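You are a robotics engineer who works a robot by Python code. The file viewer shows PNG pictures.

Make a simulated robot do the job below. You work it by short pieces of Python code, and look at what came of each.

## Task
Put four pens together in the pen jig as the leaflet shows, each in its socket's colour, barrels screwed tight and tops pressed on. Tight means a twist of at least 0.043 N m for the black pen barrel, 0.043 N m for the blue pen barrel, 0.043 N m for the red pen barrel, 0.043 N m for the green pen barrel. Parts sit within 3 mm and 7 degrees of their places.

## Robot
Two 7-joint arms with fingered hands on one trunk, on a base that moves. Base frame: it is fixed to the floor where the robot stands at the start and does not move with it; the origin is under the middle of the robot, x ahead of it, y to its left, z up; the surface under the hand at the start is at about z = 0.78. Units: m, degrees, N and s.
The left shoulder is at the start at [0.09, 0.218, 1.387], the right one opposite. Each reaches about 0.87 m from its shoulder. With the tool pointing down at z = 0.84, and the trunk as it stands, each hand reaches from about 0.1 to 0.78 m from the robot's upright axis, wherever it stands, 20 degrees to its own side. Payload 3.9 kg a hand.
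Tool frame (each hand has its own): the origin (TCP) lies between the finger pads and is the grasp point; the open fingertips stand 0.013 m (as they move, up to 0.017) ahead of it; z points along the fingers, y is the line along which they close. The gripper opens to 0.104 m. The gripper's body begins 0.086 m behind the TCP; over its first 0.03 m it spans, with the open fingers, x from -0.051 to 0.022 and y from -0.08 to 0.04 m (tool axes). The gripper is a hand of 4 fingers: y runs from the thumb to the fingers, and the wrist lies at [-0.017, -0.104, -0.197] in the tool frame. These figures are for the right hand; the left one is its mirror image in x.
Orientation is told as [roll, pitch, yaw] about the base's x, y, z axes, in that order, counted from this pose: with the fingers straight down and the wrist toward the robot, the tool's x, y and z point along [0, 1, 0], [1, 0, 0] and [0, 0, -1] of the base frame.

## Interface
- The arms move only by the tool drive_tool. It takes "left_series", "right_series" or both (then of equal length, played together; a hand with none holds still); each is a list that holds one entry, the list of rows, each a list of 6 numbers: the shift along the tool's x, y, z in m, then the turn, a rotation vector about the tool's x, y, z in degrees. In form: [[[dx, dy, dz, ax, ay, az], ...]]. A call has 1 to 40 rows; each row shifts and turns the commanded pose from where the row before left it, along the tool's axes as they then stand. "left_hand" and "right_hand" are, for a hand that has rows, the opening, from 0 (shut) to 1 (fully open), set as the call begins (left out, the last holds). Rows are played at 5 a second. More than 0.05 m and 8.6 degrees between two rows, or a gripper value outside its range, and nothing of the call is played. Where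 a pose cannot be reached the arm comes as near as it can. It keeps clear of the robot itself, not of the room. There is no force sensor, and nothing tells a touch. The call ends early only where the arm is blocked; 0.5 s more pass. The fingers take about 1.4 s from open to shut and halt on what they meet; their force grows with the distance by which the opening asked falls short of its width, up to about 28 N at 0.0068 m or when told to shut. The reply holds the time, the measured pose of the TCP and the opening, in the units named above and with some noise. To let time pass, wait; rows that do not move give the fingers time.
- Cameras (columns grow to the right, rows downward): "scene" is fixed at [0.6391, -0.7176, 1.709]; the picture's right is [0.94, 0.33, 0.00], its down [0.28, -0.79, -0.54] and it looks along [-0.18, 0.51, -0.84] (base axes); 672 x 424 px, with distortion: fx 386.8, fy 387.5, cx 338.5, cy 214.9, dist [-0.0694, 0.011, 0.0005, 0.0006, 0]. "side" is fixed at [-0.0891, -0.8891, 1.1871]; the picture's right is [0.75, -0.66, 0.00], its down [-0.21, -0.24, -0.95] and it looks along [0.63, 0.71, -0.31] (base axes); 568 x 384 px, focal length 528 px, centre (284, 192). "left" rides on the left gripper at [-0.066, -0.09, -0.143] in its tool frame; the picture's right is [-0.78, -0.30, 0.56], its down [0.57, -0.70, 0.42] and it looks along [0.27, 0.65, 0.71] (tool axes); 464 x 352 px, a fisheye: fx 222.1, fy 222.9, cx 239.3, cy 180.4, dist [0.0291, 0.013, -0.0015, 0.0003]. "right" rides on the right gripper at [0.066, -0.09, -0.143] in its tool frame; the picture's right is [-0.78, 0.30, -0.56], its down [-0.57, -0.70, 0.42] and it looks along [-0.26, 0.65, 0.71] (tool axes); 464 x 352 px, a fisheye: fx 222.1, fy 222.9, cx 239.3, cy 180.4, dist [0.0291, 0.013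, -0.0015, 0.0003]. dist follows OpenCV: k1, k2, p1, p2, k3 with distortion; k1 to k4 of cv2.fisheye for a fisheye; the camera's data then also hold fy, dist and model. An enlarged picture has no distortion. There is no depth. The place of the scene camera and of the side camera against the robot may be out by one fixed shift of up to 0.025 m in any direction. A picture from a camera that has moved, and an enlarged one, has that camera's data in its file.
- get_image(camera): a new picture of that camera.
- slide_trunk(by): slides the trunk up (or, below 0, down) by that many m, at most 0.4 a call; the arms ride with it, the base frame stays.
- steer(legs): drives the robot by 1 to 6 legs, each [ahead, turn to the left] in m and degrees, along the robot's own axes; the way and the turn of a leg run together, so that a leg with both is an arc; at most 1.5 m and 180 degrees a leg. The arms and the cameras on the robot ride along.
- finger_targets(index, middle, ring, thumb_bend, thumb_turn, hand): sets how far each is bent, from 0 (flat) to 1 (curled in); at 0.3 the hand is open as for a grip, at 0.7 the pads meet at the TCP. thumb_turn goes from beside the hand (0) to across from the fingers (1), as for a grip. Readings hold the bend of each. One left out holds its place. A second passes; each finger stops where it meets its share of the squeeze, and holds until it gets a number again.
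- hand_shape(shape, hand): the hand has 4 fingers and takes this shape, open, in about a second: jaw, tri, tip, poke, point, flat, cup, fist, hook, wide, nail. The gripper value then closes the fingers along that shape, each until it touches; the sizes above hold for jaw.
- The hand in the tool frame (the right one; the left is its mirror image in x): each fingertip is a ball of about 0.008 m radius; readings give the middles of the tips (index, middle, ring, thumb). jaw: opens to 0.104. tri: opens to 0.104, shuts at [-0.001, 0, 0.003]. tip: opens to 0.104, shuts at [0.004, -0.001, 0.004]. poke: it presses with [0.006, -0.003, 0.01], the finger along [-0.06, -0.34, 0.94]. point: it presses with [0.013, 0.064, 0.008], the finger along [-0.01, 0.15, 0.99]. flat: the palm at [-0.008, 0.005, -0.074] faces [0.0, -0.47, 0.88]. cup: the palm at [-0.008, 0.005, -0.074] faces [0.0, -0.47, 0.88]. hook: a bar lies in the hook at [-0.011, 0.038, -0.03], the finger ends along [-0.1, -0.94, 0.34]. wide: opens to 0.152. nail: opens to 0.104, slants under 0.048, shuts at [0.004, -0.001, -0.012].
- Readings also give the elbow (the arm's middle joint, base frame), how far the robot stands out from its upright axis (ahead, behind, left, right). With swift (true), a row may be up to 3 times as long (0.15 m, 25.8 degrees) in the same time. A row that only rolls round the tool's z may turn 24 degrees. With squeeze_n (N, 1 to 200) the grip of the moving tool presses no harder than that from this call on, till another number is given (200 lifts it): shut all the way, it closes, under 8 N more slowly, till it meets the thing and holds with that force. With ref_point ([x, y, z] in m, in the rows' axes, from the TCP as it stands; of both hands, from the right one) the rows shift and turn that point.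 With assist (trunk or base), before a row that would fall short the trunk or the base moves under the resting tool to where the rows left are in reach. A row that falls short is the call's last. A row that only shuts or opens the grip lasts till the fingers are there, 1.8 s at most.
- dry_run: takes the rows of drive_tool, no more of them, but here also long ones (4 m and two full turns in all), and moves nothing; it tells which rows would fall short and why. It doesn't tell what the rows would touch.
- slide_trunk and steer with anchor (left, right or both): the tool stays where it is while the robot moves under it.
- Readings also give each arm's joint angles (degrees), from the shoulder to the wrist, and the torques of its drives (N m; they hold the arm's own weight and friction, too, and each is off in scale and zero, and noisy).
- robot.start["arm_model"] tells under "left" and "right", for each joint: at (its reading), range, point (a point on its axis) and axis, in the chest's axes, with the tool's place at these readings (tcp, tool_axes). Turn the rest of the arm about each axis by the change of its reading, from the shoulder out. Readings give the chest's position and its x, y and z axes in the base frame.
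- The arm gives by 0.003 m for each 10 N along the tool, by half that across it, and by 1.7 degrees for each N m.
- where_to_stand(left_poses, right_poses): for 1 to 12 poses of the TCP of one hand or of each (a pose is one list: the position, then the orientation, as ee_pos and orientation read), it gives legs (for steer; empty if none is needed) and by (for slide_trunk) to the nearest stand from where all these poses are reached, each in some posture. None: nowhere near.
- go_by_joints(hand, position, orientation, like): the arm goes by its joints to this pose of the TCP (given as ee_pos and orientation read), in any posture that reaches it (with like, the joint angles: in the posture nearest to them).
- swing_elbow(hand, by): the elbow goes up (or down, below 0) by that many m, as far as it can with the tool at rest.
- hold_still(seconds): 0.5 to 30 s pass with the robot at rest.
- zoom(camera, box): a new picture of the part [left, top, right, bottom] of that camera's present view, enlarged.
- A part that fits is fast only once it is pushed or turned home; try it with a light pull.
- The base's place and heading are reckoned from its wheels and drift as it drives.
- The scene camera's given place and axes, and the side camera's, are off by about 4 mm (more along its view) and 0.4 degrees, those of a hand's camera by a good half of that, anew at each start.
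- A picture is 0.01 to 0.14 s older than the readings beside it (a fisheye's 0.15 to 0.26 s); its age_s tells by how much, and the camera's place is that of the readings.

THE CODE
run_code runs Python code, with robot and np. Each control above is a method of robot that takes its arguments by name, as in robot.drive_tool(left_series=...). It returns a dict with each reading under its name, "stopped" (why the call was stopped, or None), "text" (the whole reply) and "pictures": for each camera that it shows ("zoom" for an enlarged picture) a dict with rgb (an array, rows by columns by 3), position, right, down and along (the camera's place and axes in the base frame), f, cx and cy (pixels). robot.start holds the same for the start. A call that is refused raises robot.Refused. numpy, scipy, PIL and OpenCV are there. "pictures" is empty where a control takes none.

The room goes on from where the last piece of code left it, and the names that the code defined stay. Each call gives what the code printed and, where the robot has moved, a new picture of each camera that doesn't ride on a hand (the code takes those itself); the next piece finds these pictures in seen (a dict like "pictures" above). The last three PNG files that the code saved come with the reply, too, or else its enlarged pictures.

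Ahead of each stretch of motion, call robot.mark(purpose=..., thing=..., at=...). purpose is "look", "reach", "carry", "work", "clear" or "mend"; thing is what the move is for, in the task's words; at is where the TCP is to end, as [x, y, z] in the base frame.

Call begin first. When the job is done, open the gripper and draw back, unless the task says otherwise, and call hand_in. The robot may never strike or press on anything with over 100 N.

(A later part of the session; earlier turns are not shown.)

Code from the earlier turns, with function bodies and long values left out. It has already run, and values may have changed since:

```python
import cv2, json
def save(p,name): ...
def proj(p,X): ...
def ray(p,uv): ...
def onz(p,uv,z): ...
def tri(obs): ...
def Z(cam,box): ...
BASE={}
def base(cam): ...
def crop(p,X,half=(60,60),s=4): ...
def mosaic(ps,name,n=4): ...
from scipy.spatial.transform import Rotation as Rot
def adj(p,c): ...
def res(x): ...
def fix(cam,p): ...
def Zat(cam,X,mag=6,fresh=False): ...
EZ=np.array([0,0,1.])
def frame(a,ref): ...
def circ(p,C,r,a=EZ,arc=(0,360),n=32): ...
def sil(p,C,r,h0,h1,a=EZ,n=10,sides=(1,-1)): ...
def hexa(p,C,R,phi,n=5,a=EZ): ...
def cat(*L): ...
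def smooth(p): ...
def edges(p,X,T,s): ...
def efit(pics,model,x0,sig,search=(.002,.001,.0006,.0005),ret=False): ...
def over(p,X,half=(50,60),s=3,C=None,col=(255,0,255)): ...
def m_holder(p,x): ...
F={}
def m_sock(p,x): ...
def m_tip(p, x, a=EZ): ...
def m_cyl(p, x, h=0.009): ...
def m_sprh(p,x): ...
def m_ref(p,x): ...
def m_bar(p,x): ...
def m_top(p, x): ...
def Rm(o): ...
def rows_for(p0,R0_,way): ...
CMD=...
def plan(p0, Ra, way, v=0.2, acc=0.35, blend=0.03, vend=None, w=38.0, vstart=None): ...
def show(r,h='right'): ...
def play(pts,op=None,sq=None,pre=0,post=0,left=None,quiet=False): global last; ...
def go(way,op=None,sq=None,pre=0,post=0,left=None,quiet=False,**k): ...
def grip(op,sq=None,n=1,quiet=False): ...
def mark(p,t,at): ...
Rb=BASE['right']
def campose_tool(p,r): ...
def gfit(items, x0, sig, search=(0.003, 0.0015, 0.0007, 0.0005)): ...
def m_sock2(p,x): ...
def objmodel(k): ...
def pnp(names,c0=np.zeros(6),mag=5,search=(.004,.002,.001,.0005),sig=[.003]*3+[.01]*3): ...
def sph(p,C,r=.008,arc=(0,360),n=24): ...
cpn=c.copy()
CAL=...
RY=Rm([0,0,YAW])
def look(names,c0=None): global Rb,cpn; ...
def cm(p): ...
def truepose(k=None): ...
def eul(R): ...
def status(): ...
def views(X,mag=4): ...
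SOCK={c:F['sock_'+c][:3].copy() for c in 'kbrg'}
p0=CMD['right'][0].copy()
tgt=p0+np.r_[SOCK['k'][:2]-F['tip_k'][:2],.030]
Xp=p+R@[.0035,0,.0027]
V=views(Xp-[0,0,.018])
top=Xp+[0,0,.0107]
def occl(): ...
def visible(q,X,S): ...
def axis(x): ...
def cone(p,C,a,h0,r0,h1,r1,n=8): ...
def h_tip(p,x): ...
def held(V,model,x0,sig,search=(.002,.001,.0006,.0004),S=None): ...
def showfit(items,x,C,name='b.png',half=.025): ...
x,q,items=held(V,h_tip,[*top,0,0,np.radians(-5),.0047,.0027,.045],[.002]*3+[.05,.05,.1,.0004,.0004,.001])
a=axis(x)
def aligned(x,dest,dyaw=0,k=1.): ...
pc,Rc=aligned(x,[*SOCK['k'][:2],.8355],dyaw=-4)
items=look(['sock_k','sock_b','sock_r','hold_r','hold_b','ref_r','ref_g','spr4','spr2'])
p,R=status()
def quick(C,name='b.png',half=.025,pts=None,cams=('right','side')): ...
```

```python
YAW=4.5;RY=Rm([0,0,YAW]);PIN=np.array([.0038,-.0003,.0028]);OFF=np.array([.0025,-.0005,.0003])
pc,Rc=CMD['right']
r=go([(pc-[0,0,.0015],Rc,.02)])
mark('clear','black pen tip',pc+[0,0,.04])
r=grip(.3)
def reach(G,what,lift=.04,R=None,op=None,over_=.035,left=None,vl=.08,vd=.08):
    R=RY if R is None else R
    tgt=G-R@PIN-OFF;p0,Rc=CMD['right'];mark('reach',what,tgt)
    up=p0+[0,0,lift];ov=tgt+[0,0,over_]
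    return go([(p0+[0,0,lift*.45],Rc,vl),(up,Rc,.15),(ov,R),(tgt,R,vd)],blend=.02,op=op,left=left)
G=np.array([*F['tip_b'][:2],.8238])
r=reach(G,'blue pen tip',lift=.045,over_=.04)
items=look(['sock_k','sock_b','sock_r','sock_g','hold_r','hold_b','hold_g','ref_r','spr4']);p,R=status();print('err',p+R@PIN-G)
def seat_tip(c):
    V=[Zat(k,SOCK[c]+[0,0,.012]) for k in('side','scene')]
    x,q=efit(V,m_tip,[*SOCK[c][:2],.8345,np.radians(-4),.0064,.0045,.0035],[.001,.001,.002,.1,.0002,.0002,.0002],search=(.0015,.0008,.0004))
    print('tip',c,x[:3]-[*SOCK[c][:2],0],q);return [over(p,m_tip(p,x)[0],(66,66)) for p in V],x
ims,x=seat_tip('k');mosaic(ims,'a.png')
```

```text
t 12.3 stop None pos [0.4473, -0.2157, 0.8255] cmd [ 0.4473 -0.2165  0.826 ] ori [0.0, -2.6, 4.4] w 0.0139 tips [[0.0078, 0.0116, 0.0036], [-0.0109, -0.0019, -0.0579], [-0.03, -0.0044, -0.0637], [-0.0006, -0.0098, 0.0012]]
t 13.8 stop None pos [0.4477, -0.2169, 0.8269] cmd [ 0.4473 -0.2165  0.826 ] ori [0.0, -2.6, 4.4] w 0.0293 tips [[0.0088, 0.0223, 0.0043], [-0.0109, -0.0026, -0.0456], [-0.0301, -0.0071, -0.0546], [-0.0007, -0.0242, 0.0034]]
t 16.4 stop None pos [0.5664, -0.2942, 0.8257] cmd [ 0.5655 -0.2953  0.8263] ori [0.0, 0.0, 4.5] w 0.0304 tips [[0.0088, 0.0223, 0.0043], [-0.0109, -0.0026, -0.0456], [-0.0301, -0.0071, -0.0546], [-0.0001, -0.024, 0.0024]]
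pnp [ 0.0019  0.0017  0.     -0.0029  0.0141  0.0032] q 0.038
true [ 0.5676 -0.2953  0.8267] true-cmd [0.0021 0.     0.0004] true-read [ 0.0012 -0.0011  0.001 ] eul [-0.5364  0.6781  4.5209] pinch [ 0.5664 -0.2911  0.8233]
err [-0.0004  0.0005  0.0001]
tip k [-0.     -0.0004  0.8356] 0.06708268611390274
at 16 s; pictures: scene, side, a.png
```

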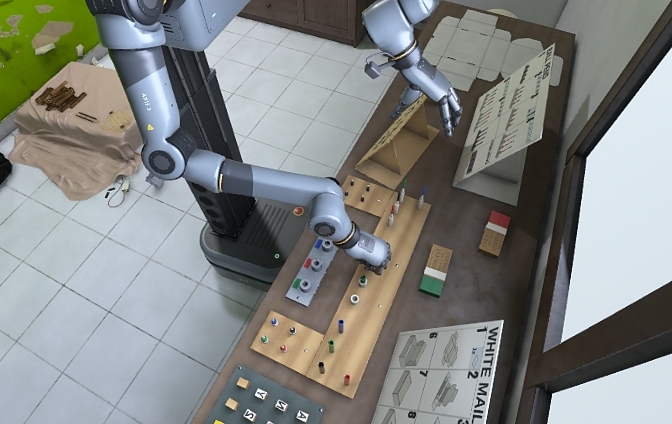

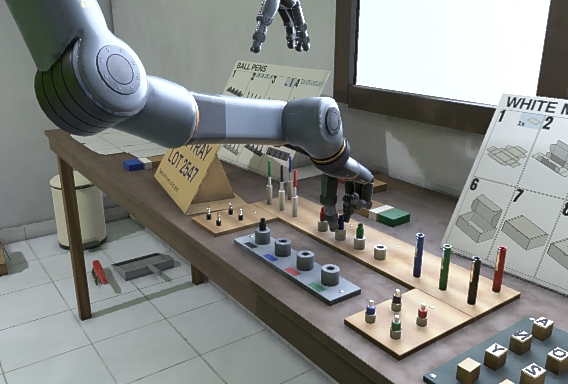

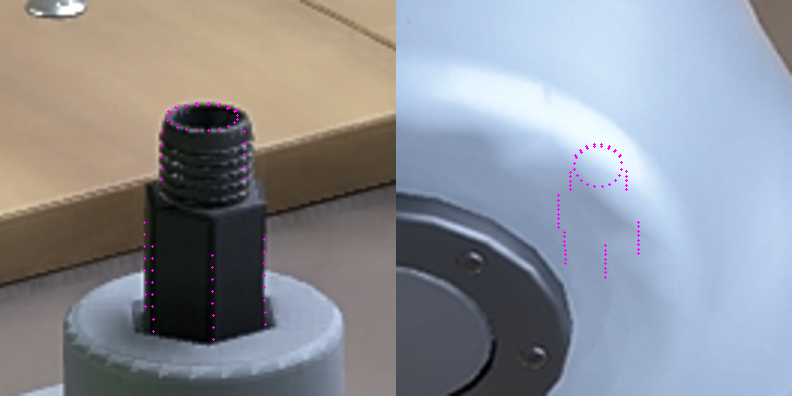

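```python
NAMES={'k':'black','b':'blue','r':'red','g':'green'}
def m_sock_full(p,x):
    C=x[:3]
    return cat(sil(p,C,x[5],-.021,-.003,n=8),circ(p,C-[0,0,.0238],x[5],arc=(-80,80),n=14),circ(p,C-[0,0,.0006],x[5]-.0002,arc=(100,260),n=14))
def objmodel(k):
    if k[:4]=='sock':return lambda p:cat(m_sock(p,F[k]),m_sock_full(p,F[k])) if k[-1] not in FILLED else m_sock_full(p,F[k])
    f={'hold':m_holder,'bar_':m_bar,'ref_':m_ref}.get(k[:4],m_sprh)
    return lambda p:f(p,F[k])
FILLED='k'
def carry_tip(c):
    r=grip(0,10)
    p0=CMD['right'][0].copy();tgt=p0+np.r_[SOCK[c][:2]-F['tip_'+c][:2],.029]
    mark('carry',NAMES[c]+' pen tip',tgt-[0,0,.027])
    r=go([(p0+[0,0,.025],RY,.05),(p0+[0,0,.058],RY,.1),(tgt+[0,0,.029],RY),(tgt,RY,.08)],blend=.02)
    items=look(['sock_'+k for k in {'b':'kbr','r':'kbrg','g':'brg'}[c]]+['hold_r','hold_b','hold_g','ref_r','spr4','spr2']);p,R=status()
    top=p+R@PIN+[0,0,.0102];V=views(top-[0,0,.028])
    x,q,its=held(V,h_tip,[*top,0.02,0,np.radians(-3),.0048,.0028,.0447],[.002]*3+[.05,.05,.1,.0001,.0001,.0003])
    print(x,q,np.degrees(x[3:6]));a=axis(x)
    for h in(0,.031,.045):print(h,x[:3]-a*h-SOCK[c])
    mosaic([over(*fn(p,cpn)[:2],(130,130),1) for p,fn in items],'a.png',5)
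    showfit(its,x,x[:3]-[0,0,.025],half=.03);return x
def h_tip(p,x):
    C=x[:3];a=axis(x);e=p['position']-C;e1,e2,a=frame(a,np.array([1.,0,0]));eh=e-a*(e@a);eh/=np.linalg.norm(eh);lat=np.cross(a,eh)
    D=[np.cos(x[5]+k*np.pi/3)*e1+np.sin(x[5]+k*np.pi/3)*e2 for k in range(6)];s=np.array([d@lat for d in D]);f=np.array([d@eh for d in D])
    L=[(C+.0063*D[k]+np.outer(np.linspace(-.010,-.029,12),a),np.tile(a,(12,1))) for k in (s.argmax(),s.argmin(),f.argmax())]
    return cat(*L,circ(p,C,.0042,a,arc=(90,270),n=12),sil(p,C,.0045,-.0065,-.002,a,n=4),cone(p,C,a,-.034,x[6],-.043,x[7]),circ(p,C-a*x[8],.0024,a,arc=(-60,60),n=5),circ(p,C-a*.031,.0053,a,arc=(-50,50),n=5))
x=carry_tip('b')
```

```text
t 18.1 stop None pos [0.5662, -0.2939, 0.8262] cmd [ 0.5655 -0.2953  0.8263] ori [0.0, -0.1, 4.5] w 0.0063 tips [[0.0076, 0.0104, 0.0044], [-0.0106, -0.0033, -0.0506], [-0.0303, -0.0067, -0.059], [-0.0006, -0.0103, 0.0033]]
t 21.0 stop None pos [0.4428, -0.2784, 0.8546] cmd [ 0.442  -0.2778  0.8553] ori [0.0, 0.0, 4.5] w 0.0073 tips [[0.0075, 0.0108, 0.0036], [-0.0109, -0.0025, -0.0567], [-0.0298, -0.0045, -0.0647], [0.0003, -0.0109, 0.0034]]
pnp [ 0.0013  0.0005 -0.0014  0.0052  0.0043  0.0039] q 0.076
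true [ 0.4441 -0.2792  0.8541] true-cmd [ 0.002  -0.0015 -0.0012] true-read [ 0.0013 -0.0008 -0.0005] eul [-0.03    0.1891  4.5416] pinch [ 0.4437 -0.2754  0.8506]
[ 0.4456 -0.2763  0.8637  0.0578  0.0026 -0.0278  0.0048  0.0023  0.0456] 0.08010674948259551 [ 3.3143  0.1505 -1.5941]
0 [ 0.0016 -0.0018  0.0498]
0.031 [-0.0002 -0.0019  0.0188]
0.045 [-0.001  -0.0019  0.0049]
at 21 s; pictures: scene, side, a.png, b.png
```

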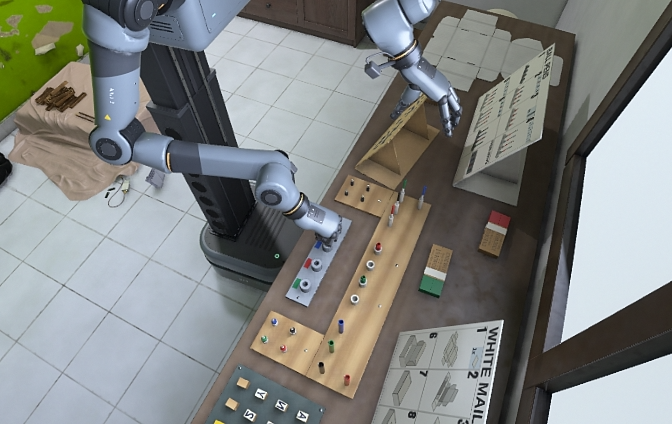

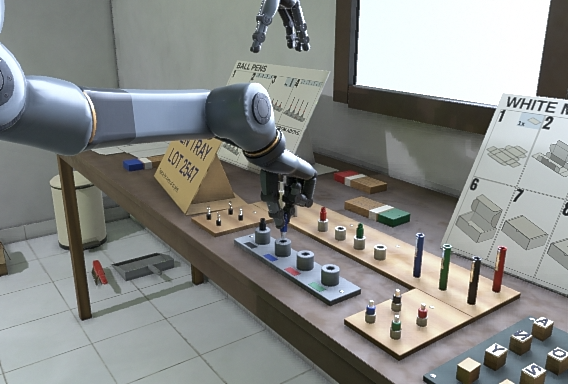

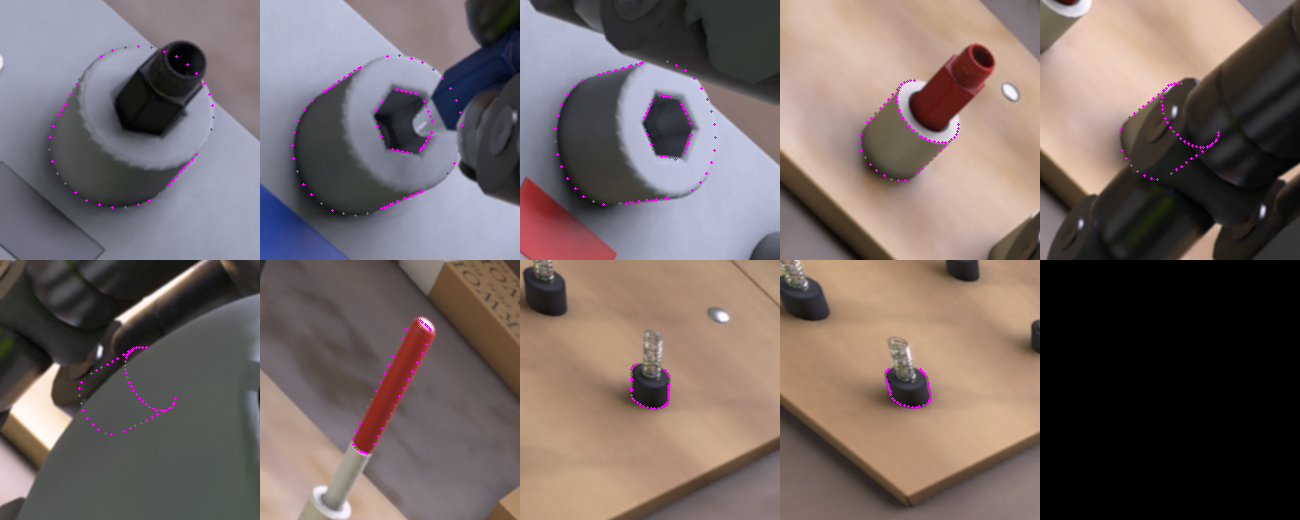

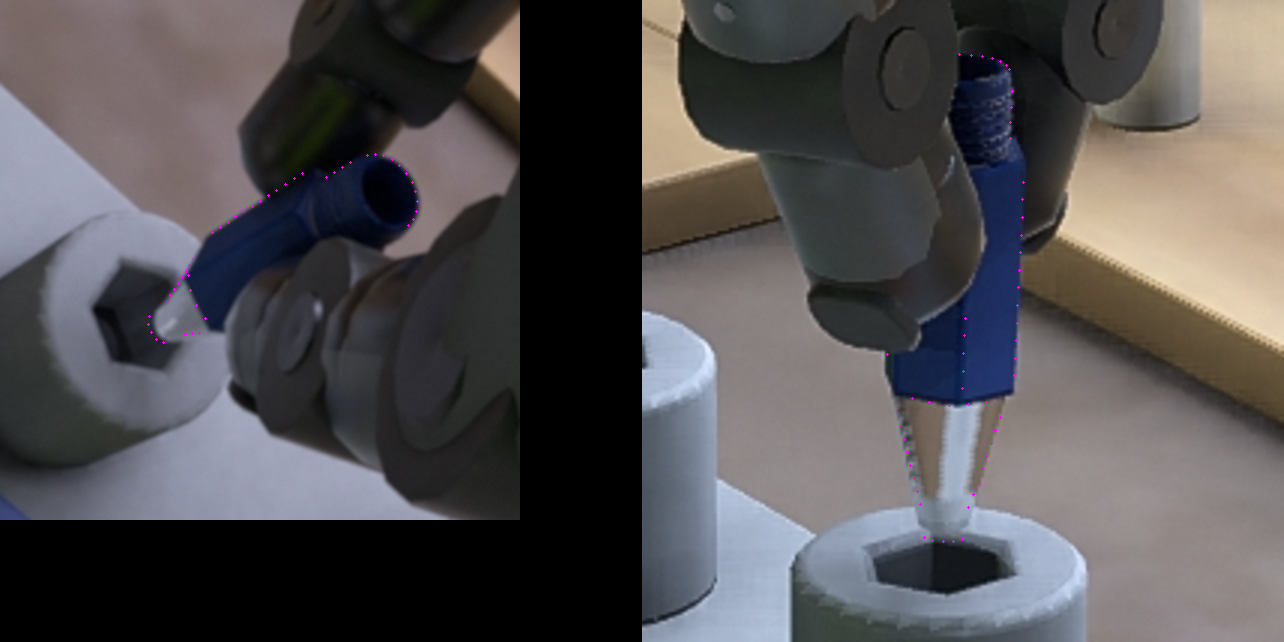

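```python
from matplotlib.path import Path as MPath
```

```text
Traceback (most recent call last):
  File "code25", line 2, in <module>
    from matplotlib.path import Path as MPath
ModuleNotFoundError: No module named 'matplotlib'
at 21 s; pictures: none, as the robot has not moved
```

```python
HP=np.array([(200,225),(222,185),(258,145),(305,118),(352,133),(430,170),(470,160),(470,360),(385,360),(340,270),(290,285),(205,275)],np.float32)
GONE=set()
def auto(n=10):
    b=adj(base('right'),cpn);L=[]
    for k in F:
        if k in GONE or k[:3] in('tip','top'):continue
        C=F[k][:3]-[0,0,.01 if k[:3] not in('bar','ref') else .025];d=C-b['position'];D=np.linalg.norm(d);ang=np.degrees(np.arccos(d@b['along']/D))
        u,v=proj(b,C)[0]
        if ang>56 or not(15<u<449 and 15<v<337):continue
        if cv2.pointPolygonTest(HP,(float(u),float(v)),True)>-6:continue
        L.append((D,k))
    L.sort();return [k for D,k in L[:n]]
def look(extra=(),n=10,dbg=False):
    global cpn,Rb
    names=list(dict.fromkeys(list(extra)+auto(n)))
    c,q,items=pnp(names,np.array([.0015,.001,-.001,.005,.004,.003]),sig=[.0015]*3+[.004]*3);cpn=c;Rb=BASE['right']
    CAL.append(dict(r={k:v for k,v in last.items() if k!='pictures'},cmd=[CMD['right'][0].copy(),CMD['right'][1].copy()],raw=Rb,true=adj(Rb,c)))
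    print('pnp',names,c,'q',round(q,3))
    if dbg:mosaic([over(*fn(p,cpn)[:2],(110,110),1) for p,fn in items],'a.png',6)
    return items
def put_tip(c,x,dyaw):
    global FILLED
    pc,Rc=aligned(x,[*SOCK[c][:2],.8350],dyaw=dyaw)
    r=go([(pc+[0,0,.018],Rc,.03),(pc,Rc,.02)],blend=.004)
    look(['sock_'+c]);p,R=status();FILLED+=c
    C=SOCK[c]+[0,0,.01];quick(C,pts=lambda z:circ(z,np.r_[SOCK[c][:2],.8356],.0036)[0],name='c.png')
put_tip('b',x,-2)
```

```text
t 22.8 stop None pos [0.4424, -0.2764, 0.8254] cmd [ 0.4409 -0.2759  0.8265] ori [0.0, -3.1, 2.7] w 0.008 tips [[0.0081, 0.0106, 0.0036], [-0.0109, -0.0025, -0.0567], [-0.0298, -0.0045, -0.0647], [0.0003, -0.0109, 0.0034]]
pnp ['sock_b', 'sock_k', 'spr2', 'spr4', 'spr1', 'sock_g', 'ref_r', 'spr3', 'hold_r', 'ref_k'] [ 0.001   0.0006 -0.0003  0.0052  0.005   0.0022] q 0.097
true [ 0.4428 -0.277   0.8278] true-cmd [ 0.002  -0.0011  0.0012] true-read [ 0.0004 -0.0006  0.0024] eul [-0.2654 -2.8819  2.6746] pinch [ 0.4426 -0.2728  0.8242]
at 23 s; pictures: scene, side, c.png
```

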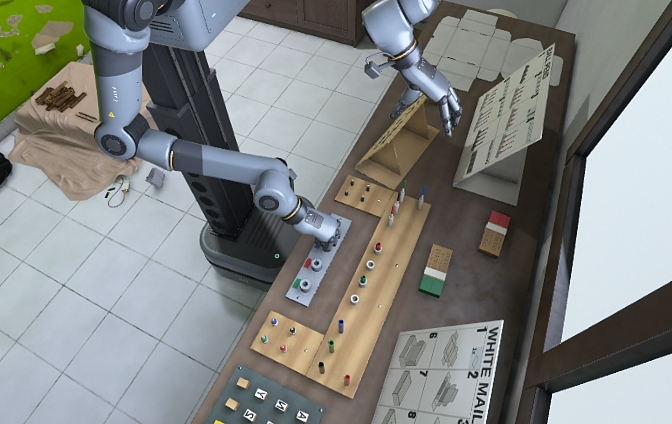

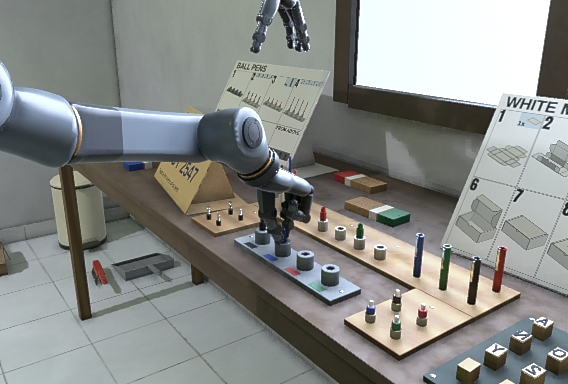

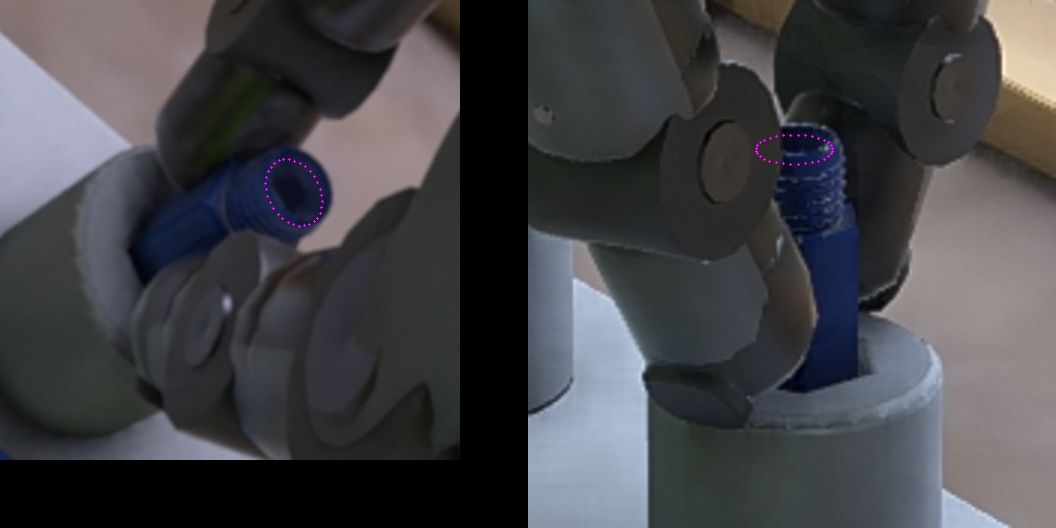

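```python
OFF=np.array([.0021,-.0005,.0003])
mark('clear','blue pen tip',CMD['right'][0])
r=grip(.3)
G=np.array([*F['tip_r'][:2],.8245])
r=reach(G,'red pen tip',lift=.045,over_=.04)
items=look(dbg=True);p,R=status();print('err',p+R@PIN-G)
def seat_tip(c):
    V=[Zat('side',SOCK[c]+[0,0,.012])]
    x,q=efit(V,m_tip,[*SOCK[c][:2],.8355,np.radians(-4),.0064,.0045,.0035],[.0002,.0002,.002,.1,.0002,.0002,.0002],search=(.0015,.0008,.0004))
    print('tip',c,x[:3]-[*SOCK[c][:2],0],q);return [over(p,m_tip(p,x)[0],(66,66)) for p in V],x
mosaic(seat_tip('k')[0]+seat_tip('b')[0],'b.png')
```

```text
t 24.3 stop None pos [0.442, -0.2761, 0.8259] cmd [ 0.4409 -0.2759  0.8265] ori [-0.2, -3.1, 2.8] w 0.0312 tips [[0.009, 0.0215, 0.004], [-0.0111, -0.0044, -0.046], [-0.0299, -0.0069, -0.0549], [0.0001, -0.025, 0.003]]
t 26.8 stop None pos [0.5716, -0.2468, 0.8268] cmd [ 0.5707 -0.2455  0.827 ] ori [0.1, 0.0, 4.7] w 0.0316 tips [[0.009, 0.0215, 0.004], [-0.011, -0.0027, -0.0467], [-0.0304, -0.0067, -0.0541], [0.0001, -0.025, 0.003]]
pnp ['ref_r', 'ref_k', 'ref_g', 'spr4', 'ref_b', 'hold_k'] [ 0.0015  0.0026 -0.0034  0.0036 -0.0003  0.0007] q 0.087
true [ 0.5738 -0.2457  0.827 ] true-cmd [ 0.0031 -0.0002 -0.    ] true-read [0.0022 0.0011 0.0002] eul [-0.1701 -0.1672  4.5502] pinch [ 0.5717 -0.2414  0.8235]
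err [ 0.001   0.0003 -0.0003]
tip k [ 0.0002 -0.0001  0.8354] 0.11200484994778373
tip b [ 0.0001 -0.0001  0.8354] 0.07761513973933133
at 27 s; pictures: scene, side, a.png, b.png
```

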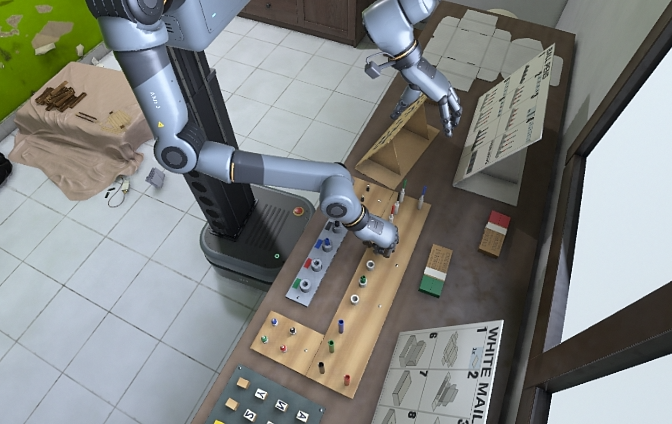

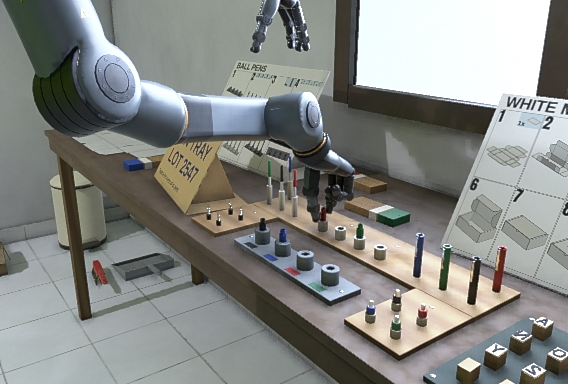

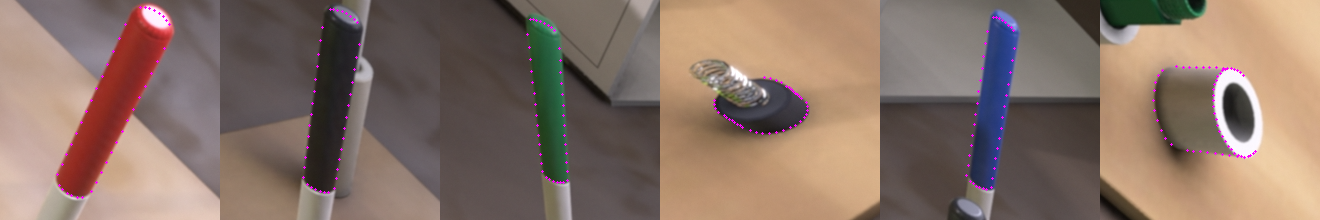

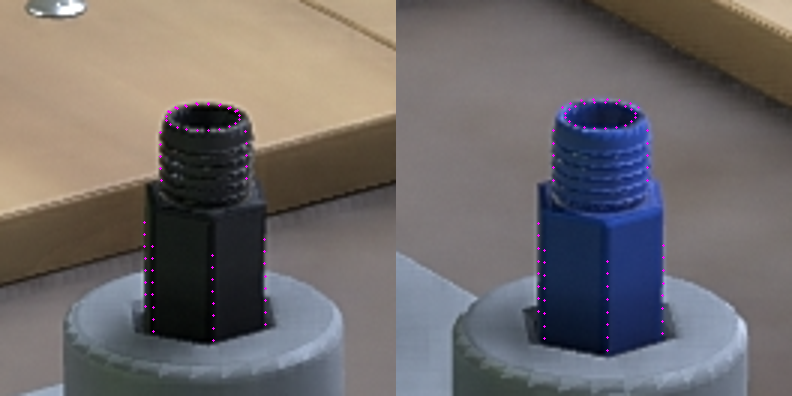

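```python
def carry_tip(c):
    r=grip(0,10)
    p0=CMD['right'][0].copy();tgt=p0+np.r_[SOCK[c][:2]-F['tip_'+c][:2],.029]
    mark('carry',NAMES[c]+' pen tip',tgt-[0,0,.027])
    RT=Rm([0,-2.5,YAW-2])
    r=go([(p0+[0,0,.025],RY,.05),(p0+[0,0,.062],RY,.1),(tgt+[0,0,.033],RT),(tgt,RT,.08)],blend=.02)
    items=look(['sock_'+c]);p,R=status()
    top=p+R@PIN+[0,0,.0102];V=views(top-[0,0,.028])
    x,q,its=held(V,h_tip,[*top,0.0,0,np.radians(-4),.0048,.0026,.045],[.002]*3+[.05,.05,.1,.0001,.0001,.0003])
    print(x,q,np.degrees(x[3:6]));a=axis(x)
    for h in(0,.031,.045):print(h,x[:3]-a*h-SOCK[c])
    showfit(its,x,x[:3]-[0,0,.025],half=.03);return x
x=carry_tip('r')
```

```text
t 28.3 stop None pos [0.5719, -0.2467, 0.8264] cmd [ 0.5707 -0.2455  0.827 ] ori [0.1, 0.0, 4.7] w 0.0089 tips [[0.0071, 0.0095, 0.0043], [-0.0112, -0.0027, -0.0477], [-0.0297, -0.007, -0.0556], [-0.0002, -0.0121, 0.0015]]
t 31.3 stop None pos [0.4355, -0.3383, 0.8555] cmd [ 0.4365 -0.3394  0.856 ] ori [0.0, -2.4, 2.6] w 0.0087 tips [[0.0071, 0.0095, 0.0043], [-0.0111, -0.0024, -0.0572], [-0.0302, -0.004, -0.0649], [0.0003, -0.0123, 0.0037]]
pnp ['sock_r', 'sock_b', 'sock_k', 'spr2', 'hold_b', 'ref_r', 'hold_r', 'spr4', 'ref_k', 'spr3'] [ 0.0013  0.0009 -0.0011  0.005   0.0061  0.0032] q 0.108
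true [ 0.4385 -0.3401  0.8568] true-cmd [ 0.002  -0.0006  0.0008] true-read [ 0.003  -0.0018  0.0013] eul [-0.1031 -2.197   2.6682] pinch [ 0.4371 -0.3364  0.8527]
[ 0.4382 -0.3365  0.8645  0.0003 -0.01   -0.1261  0.0048  0.0026  0.0445] 0.09080730345725091 [ 0.0195 -0.5704 -7.2278]
0 [ 0.0002 -0.0003  0.0508]
0.031 [0.0002 0.     0.0198]
0.045 [0.0002 0.0002 0.0058]
at 31 s; pictures: scene, side, b.png
```

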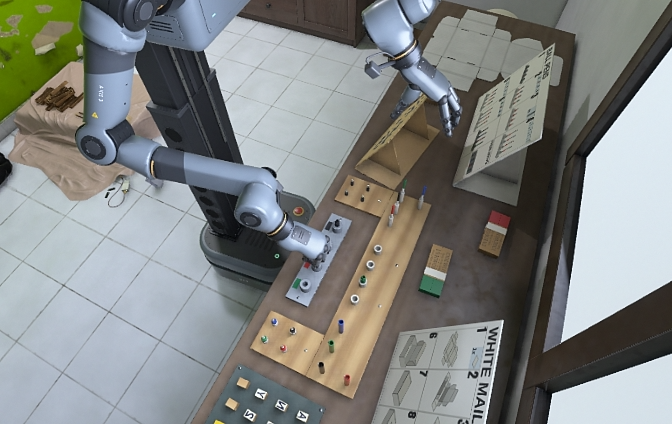

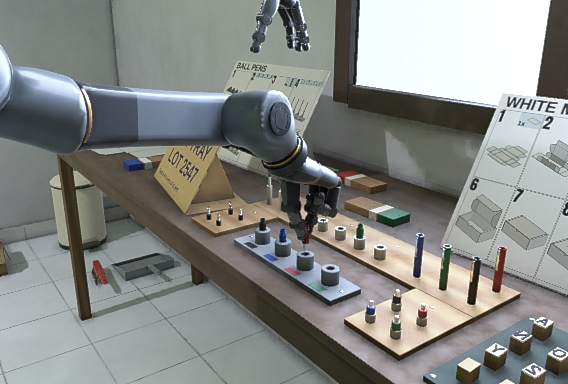

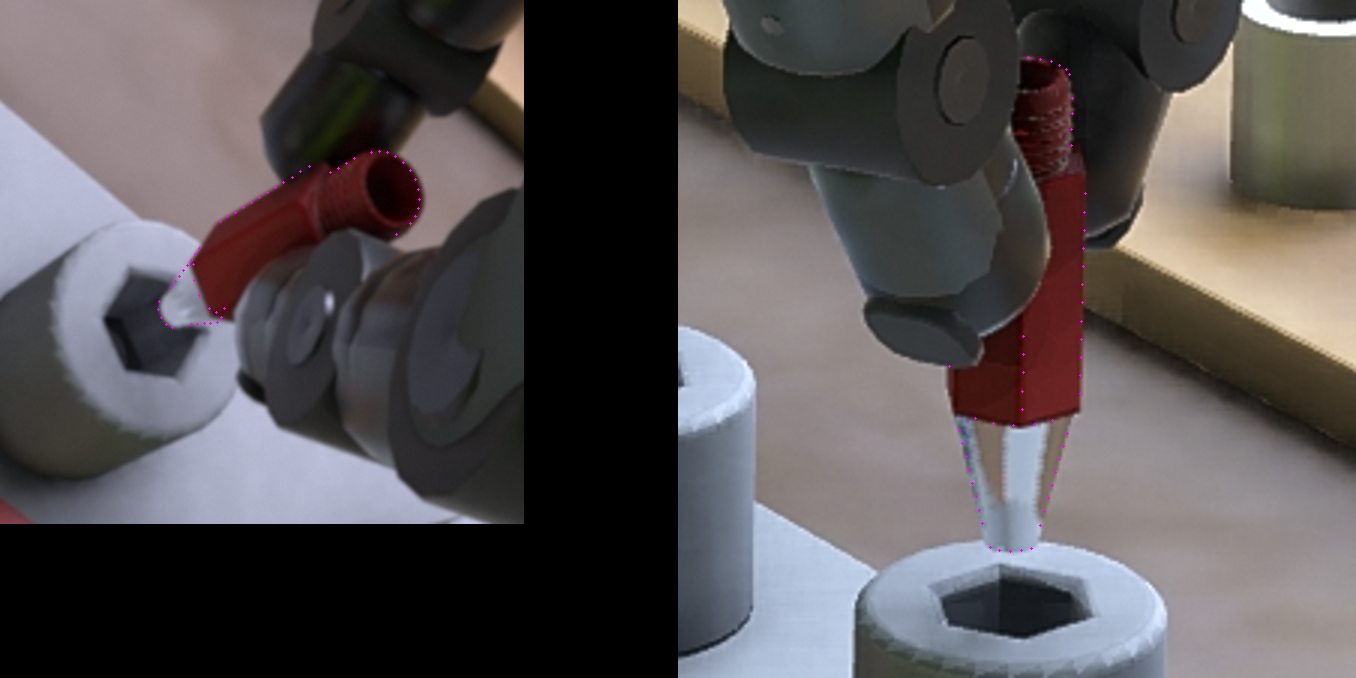

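```python
put_tip('r',x,2)
```

```text
t 33.1 stop None pos [0.4365, -0.3395, 0.8266] cmd [ 0.4365 -0.3392  0.8265] ori [-0.5, -2.5, 4.4] w 0.0087 tips [[0.0071, 0.0095, 0.0043], [-0.0111, -0.0024, -0.0572], [-0.0302, -0.004, -0.0649], [-0.0004, -0.0114, 0.002]]
pnp ['sock_r', 'sock_b', 'sock_k', 'hold_b', 'hold_r', 'spr4', 'ref_r'] [ 0.0026 -0.0001 -0.0035  0.0086  0.0015  0.0028] q 0.081
true [ 0.4392 -0.3399  0.8254] true-cmd [ 0.0028 -0.0007 -0.0011] true-read [ 0.0027 -0.0004 -0.0012] eul [-0.5459 -2.4808  4.4934] pinch [ 0.4382 -0.3367  0.8222]
at 33 s; pictures: scene, side, c.png
```

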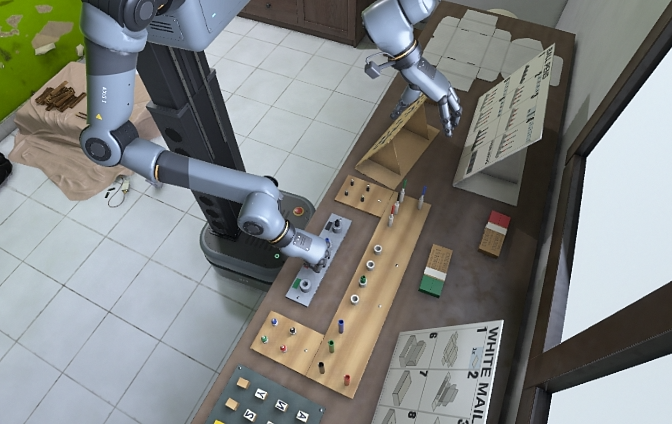

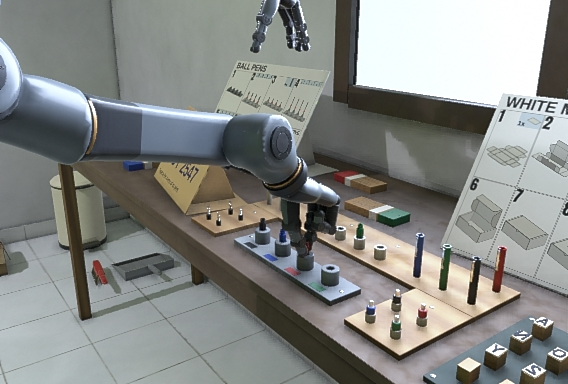

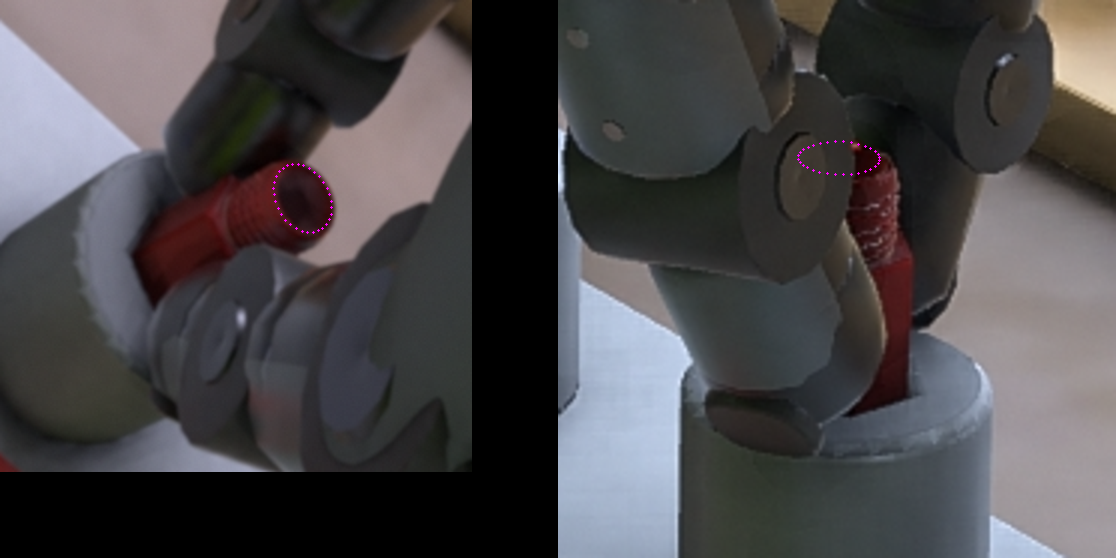

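```python
OFF=np.array([.0025,-.0004,.0002])
mark('clear','red pen tip',CMD['right'][0])
r=grip(.3)
G=np.array([*F['tip_g'][:2],.8245])
r=reach(G,'green pen tip',lift=.045,over_=.04)
items=look();p,R=status();err=p+R@PIN-G;print('err',err)
if np.abs(err).max()<.0016: x=carry_tip('g')
```

```text
t 34.5 stop None pos [0.4363, -0.3397, 0.8257] cmd [ 0.4365 -0.3392  0.8265] ori [-0.5, -2.5, 4.4] w 0.0322 tips [[0.0091, 0.0216, 0.0039], [-0.011, -0.0035, -0.0465], [-0.0308, -0.0063, -0.0543], [-0.0005, -0.0243, 0.003]]
t 36.9 stop None pos [0.5615, -0.3453, 0.8258] cmd [ 0.5607 -0.3453  0.8271] ori [0.0, 0.3, 4.4] w 0.0329 tips [[0.0091, 0.0216, 0.0039], [-0.011, -0.0035, -0.0465], [-0.0304, -0.0071, -0.0541], [-0.0003, -0.0243, 0.0031]]
pnp ['sock_b', 'hold_b', 'hold_r', 'ref_r', 'bar_b'] [ 0.002   0.0023 -0.0024  0.0047  0.0021 -0.0018] q 0.101
true [ 0.5629 -0.3452  0.8264] true-cmd [ 0.0022  0.     -0.0007] true-read [0.0014 0.0001 0.0006] eul [-0.2073  0.3006  4.3398] pinch [ 0.5612 -0.341   0.8229]
err [-0.0003  0.0004 -0.0009]
t 38.8 stop None pos [0.5616, -0.3451, 0.8261] cmd [ 0.5607 -0.3453  0.8271] ori [0.0, 0.2, 4.4] w 0.0094 tips [[0.0069, 0.0089, 0.0037], [-0.0104, -0.0033, -0.0506], [-0.0304, -0.0064, -0.0591], [-0.0016, -0.0119, 0.002]]
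t 41.6 stop None pos [0.4301, -0.4013, 0.8568] cmd [ 0.4302 -0.4012  0.8561] ori [0.2, -2.2, 2.5] w 0.0086 tips [[0.0068, 0.0081, 0.0042], [-0.0111, -0.002, -0.057], [-0.0298, -0.0048, -0.0642], [-0.0001, -0.0131, 0.0023]]
pnp ['sock_g', 'sock_r', 'sock_b', 'sock_k', 'hold_g', 'hold_b', 'hold_r'] [ 0.0025 -0.0002 -0.0023  0.0077  0.0015  0.0029] q 0.097
true [ 0.432  -0.4025  0.8564] true-cmd [ 0.0018 -0.0013  0.0003] true-read [ 0.0019 -0.0012 -0.0004] eul [ 0.187  -2.2938  2.7617] pinch [ 0.4295 -0.3993  0.8531]
[ 0.4301 -0.3995  0.8641 -0.0509 -0.0199 -0.0679  0.0048  0.0022  0.0453] 0.0830937060073283 [-2.9175 -1.1425 -3.8928]
0 [-0.002  -0.0017  0.0505]
0.031 [-0.0004 -0.0011  0.0195]
0.045 [ 0.0003 -0.0008  0.0055]
at 42 s; pictures: scene, side, b.png
```

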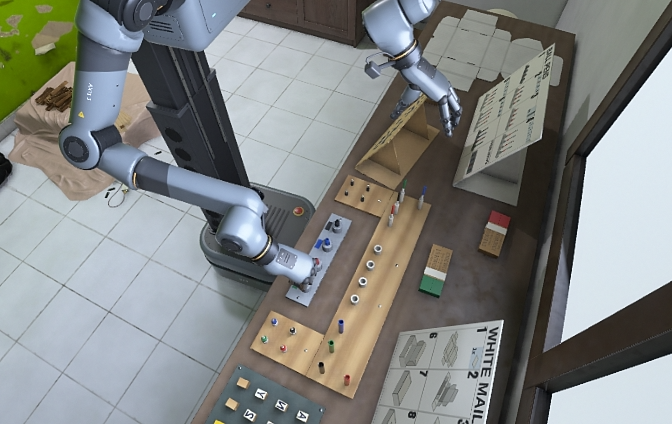

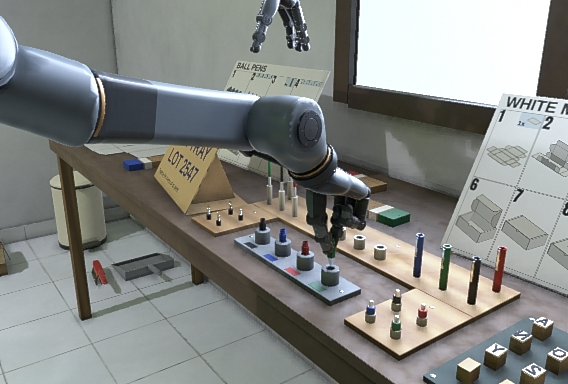

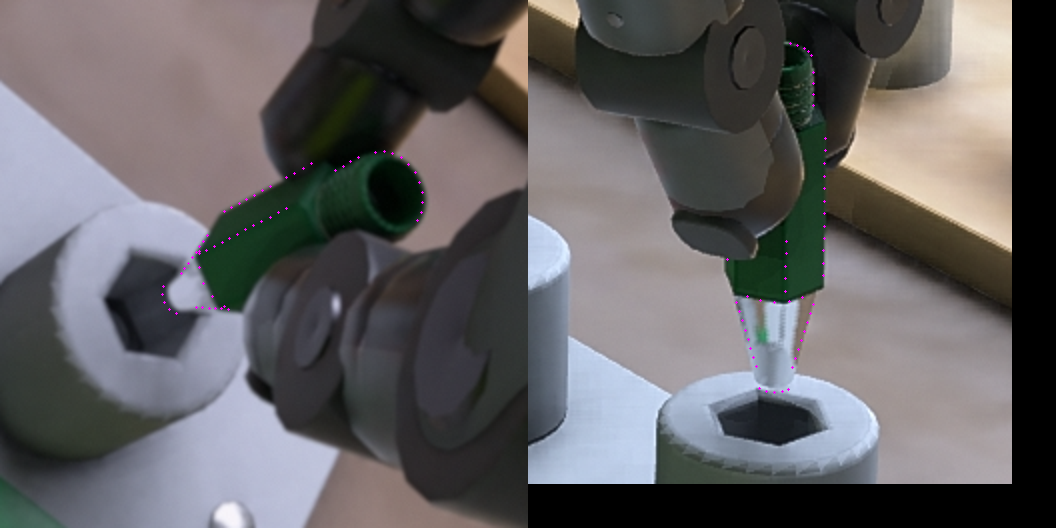

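```python
put_tip('g',x,-1)
```

```text
t 43.3 stop None pos [0.4311, -0.3995, 0.8268] cmd [ 0.4317 -0.3997  0.827 ] ori [-1.0, 0.5, 1.4] w 0.0092 tips [[0.0065, 0.0087, 0.0041], [-0.0111, -0.002, -0.057], [-0.0305, -0.0043, -0.0645], [-0.0001, -0.0131, 0.0023]]
pnp ['sock_g', 'sock_r', 'sock_b', 'sock_k', 'hold_g', 'hold_b', 'hold_r'] [ 0.0023 -0.0005 -0.0023  0.0052  0.0031  0.0019] q 0.101
true [ 0.4341 -0.4009  0.827 ] true-cmd [ 0.0024 -0.0012  0.    ] true-read [ 0.003  -0.0014  0.0002] eul [-1.1265  0.6246  1.491 ] pinch [ 0.4318 -0.3978  0.8238]
at 43 s; pictures: scene, side, c.png
```

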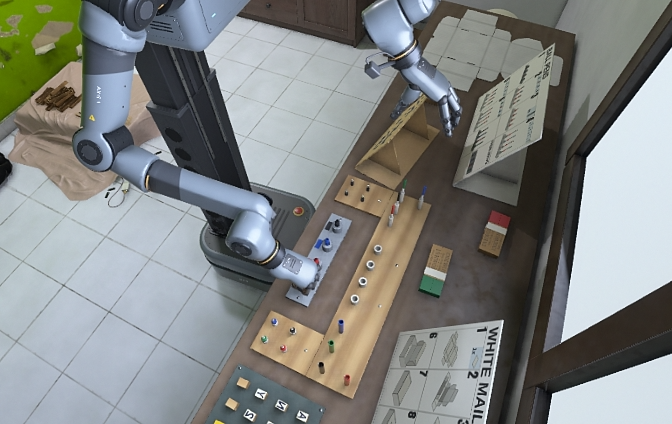

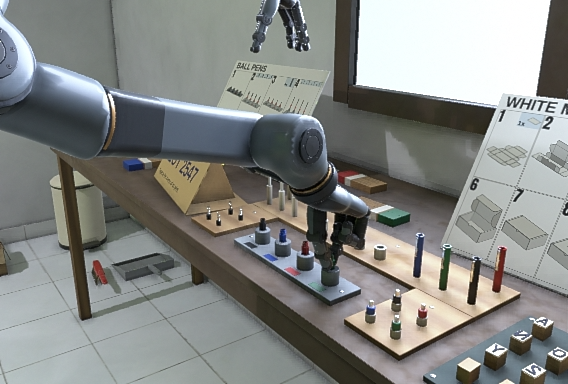

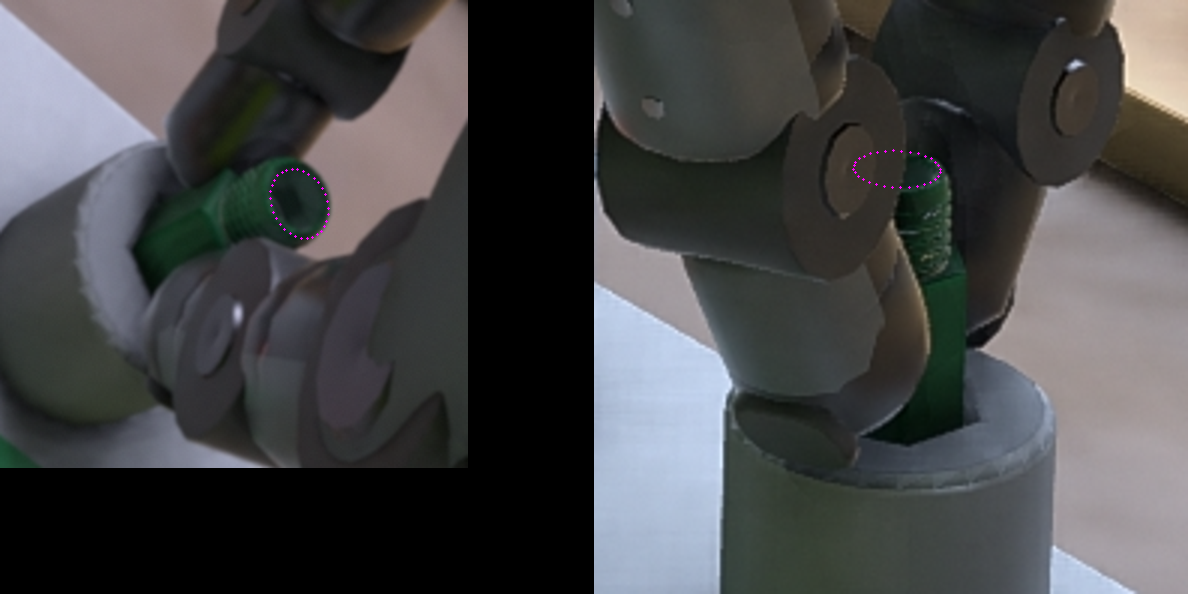

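```python
mark('clear','green pen tip',CMD['right'][0])
r=grip(.3)
YAW=-30;RY=Rm([0,0,YAW]);PIN=np.array([.0035,-.001,.003]);OFF=np.array([.0024,-.0006,.0])
G=np.array([*F['spr2'][:2],.8145])
lp_=plan(*CMD['left'],[(np.array([.47,.26,1.14]),Rm([0,0,0]))],v=.18)
print(robot.dry_run(left_series=[rows_for(*CMD['left'],lp_)])['text'])
r=reach(G,'spring',lift=.05,over_=.055,left=lp_)
items=look(['spr2'],dbg=True);p,R=status();err=p+R@PIN-G;print('err',err)
def fing(z):
    p,R=truepose();t=np.array(CAL[-1]['r']['right_fingertips']);return np.vstack([sph(z,p+R@t[0],.0074)[0],sph(z,p+R@t[3],.0085)[0]])
quick(G,pts=lambda z:np.vstack([fing(z),sil(z,G,.00225,-.014,.0035)[0]]),half=.035)
mosaic(seat_tip('r')[0]+seat_tip('g')[0],'c.png')
```

```text
t 44.8 stop None pos [0.4326, -0.3996, 0.8263] cmd [ 0.4317 -0.3997  0.827 ] ori [-1.0, 0.5, 1.4] w 0.033 tips [[0.009, 0.0224, 0.0041], [-0.0114, -0.0038, -0.0457], [-0.0299, -0.0068, -0.055], [0.0008, -0.0242, 0.0034]]
every row is in reach
left fingertips at the last pose, as now bent (base frame): [[0.528, 0.249, 1.137], [0.529, 0.272, 1.136], [0.529, 0.296, 1.14], [0.409, 0.261, 1.139]]
t 48.5 stop None pos [0.4341, -0.0984, 0.8154] cmd [ 0.4328 -0.0966  0.8175] ori [0.2, -0.1, -30.1] w 0.0331 tips [[0.009, 0.0224, 0.0041], [-0.0114, -0.0038, -0.0457], [-0.0301, -0.0063, -0.0537], [0.0008, -0.0242, 0.0034]]
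pnp ['spr2', 'spr1', 'spr3', 'ref_g', 'ref_k', 'ref_r', 'ref_b'] [ 0.0016  0.0022 -0.0005  0.0056  0.0054  0.0018] q 0.074
true [ 0.436  -0.0973  0.8175] true-cmd [ 0.0031 -0.0007 -0.    ] true-read [0.0019 0.0011 0.0021] eul [ -0.2007   0.2554 -29.9806] pinch [ 0.4376 -0.0926  0.8137]
err [ 0.0007 -0.0002 -0.    ]
tip r [-0.0001  0.0001  0.8352] 0.06414732019073184
tip g [ 0.0001 -0.0001  0.835 ] 0.07126466805984817
at 48 s; pictures: scene, side, a.png, b.png, c.png
```

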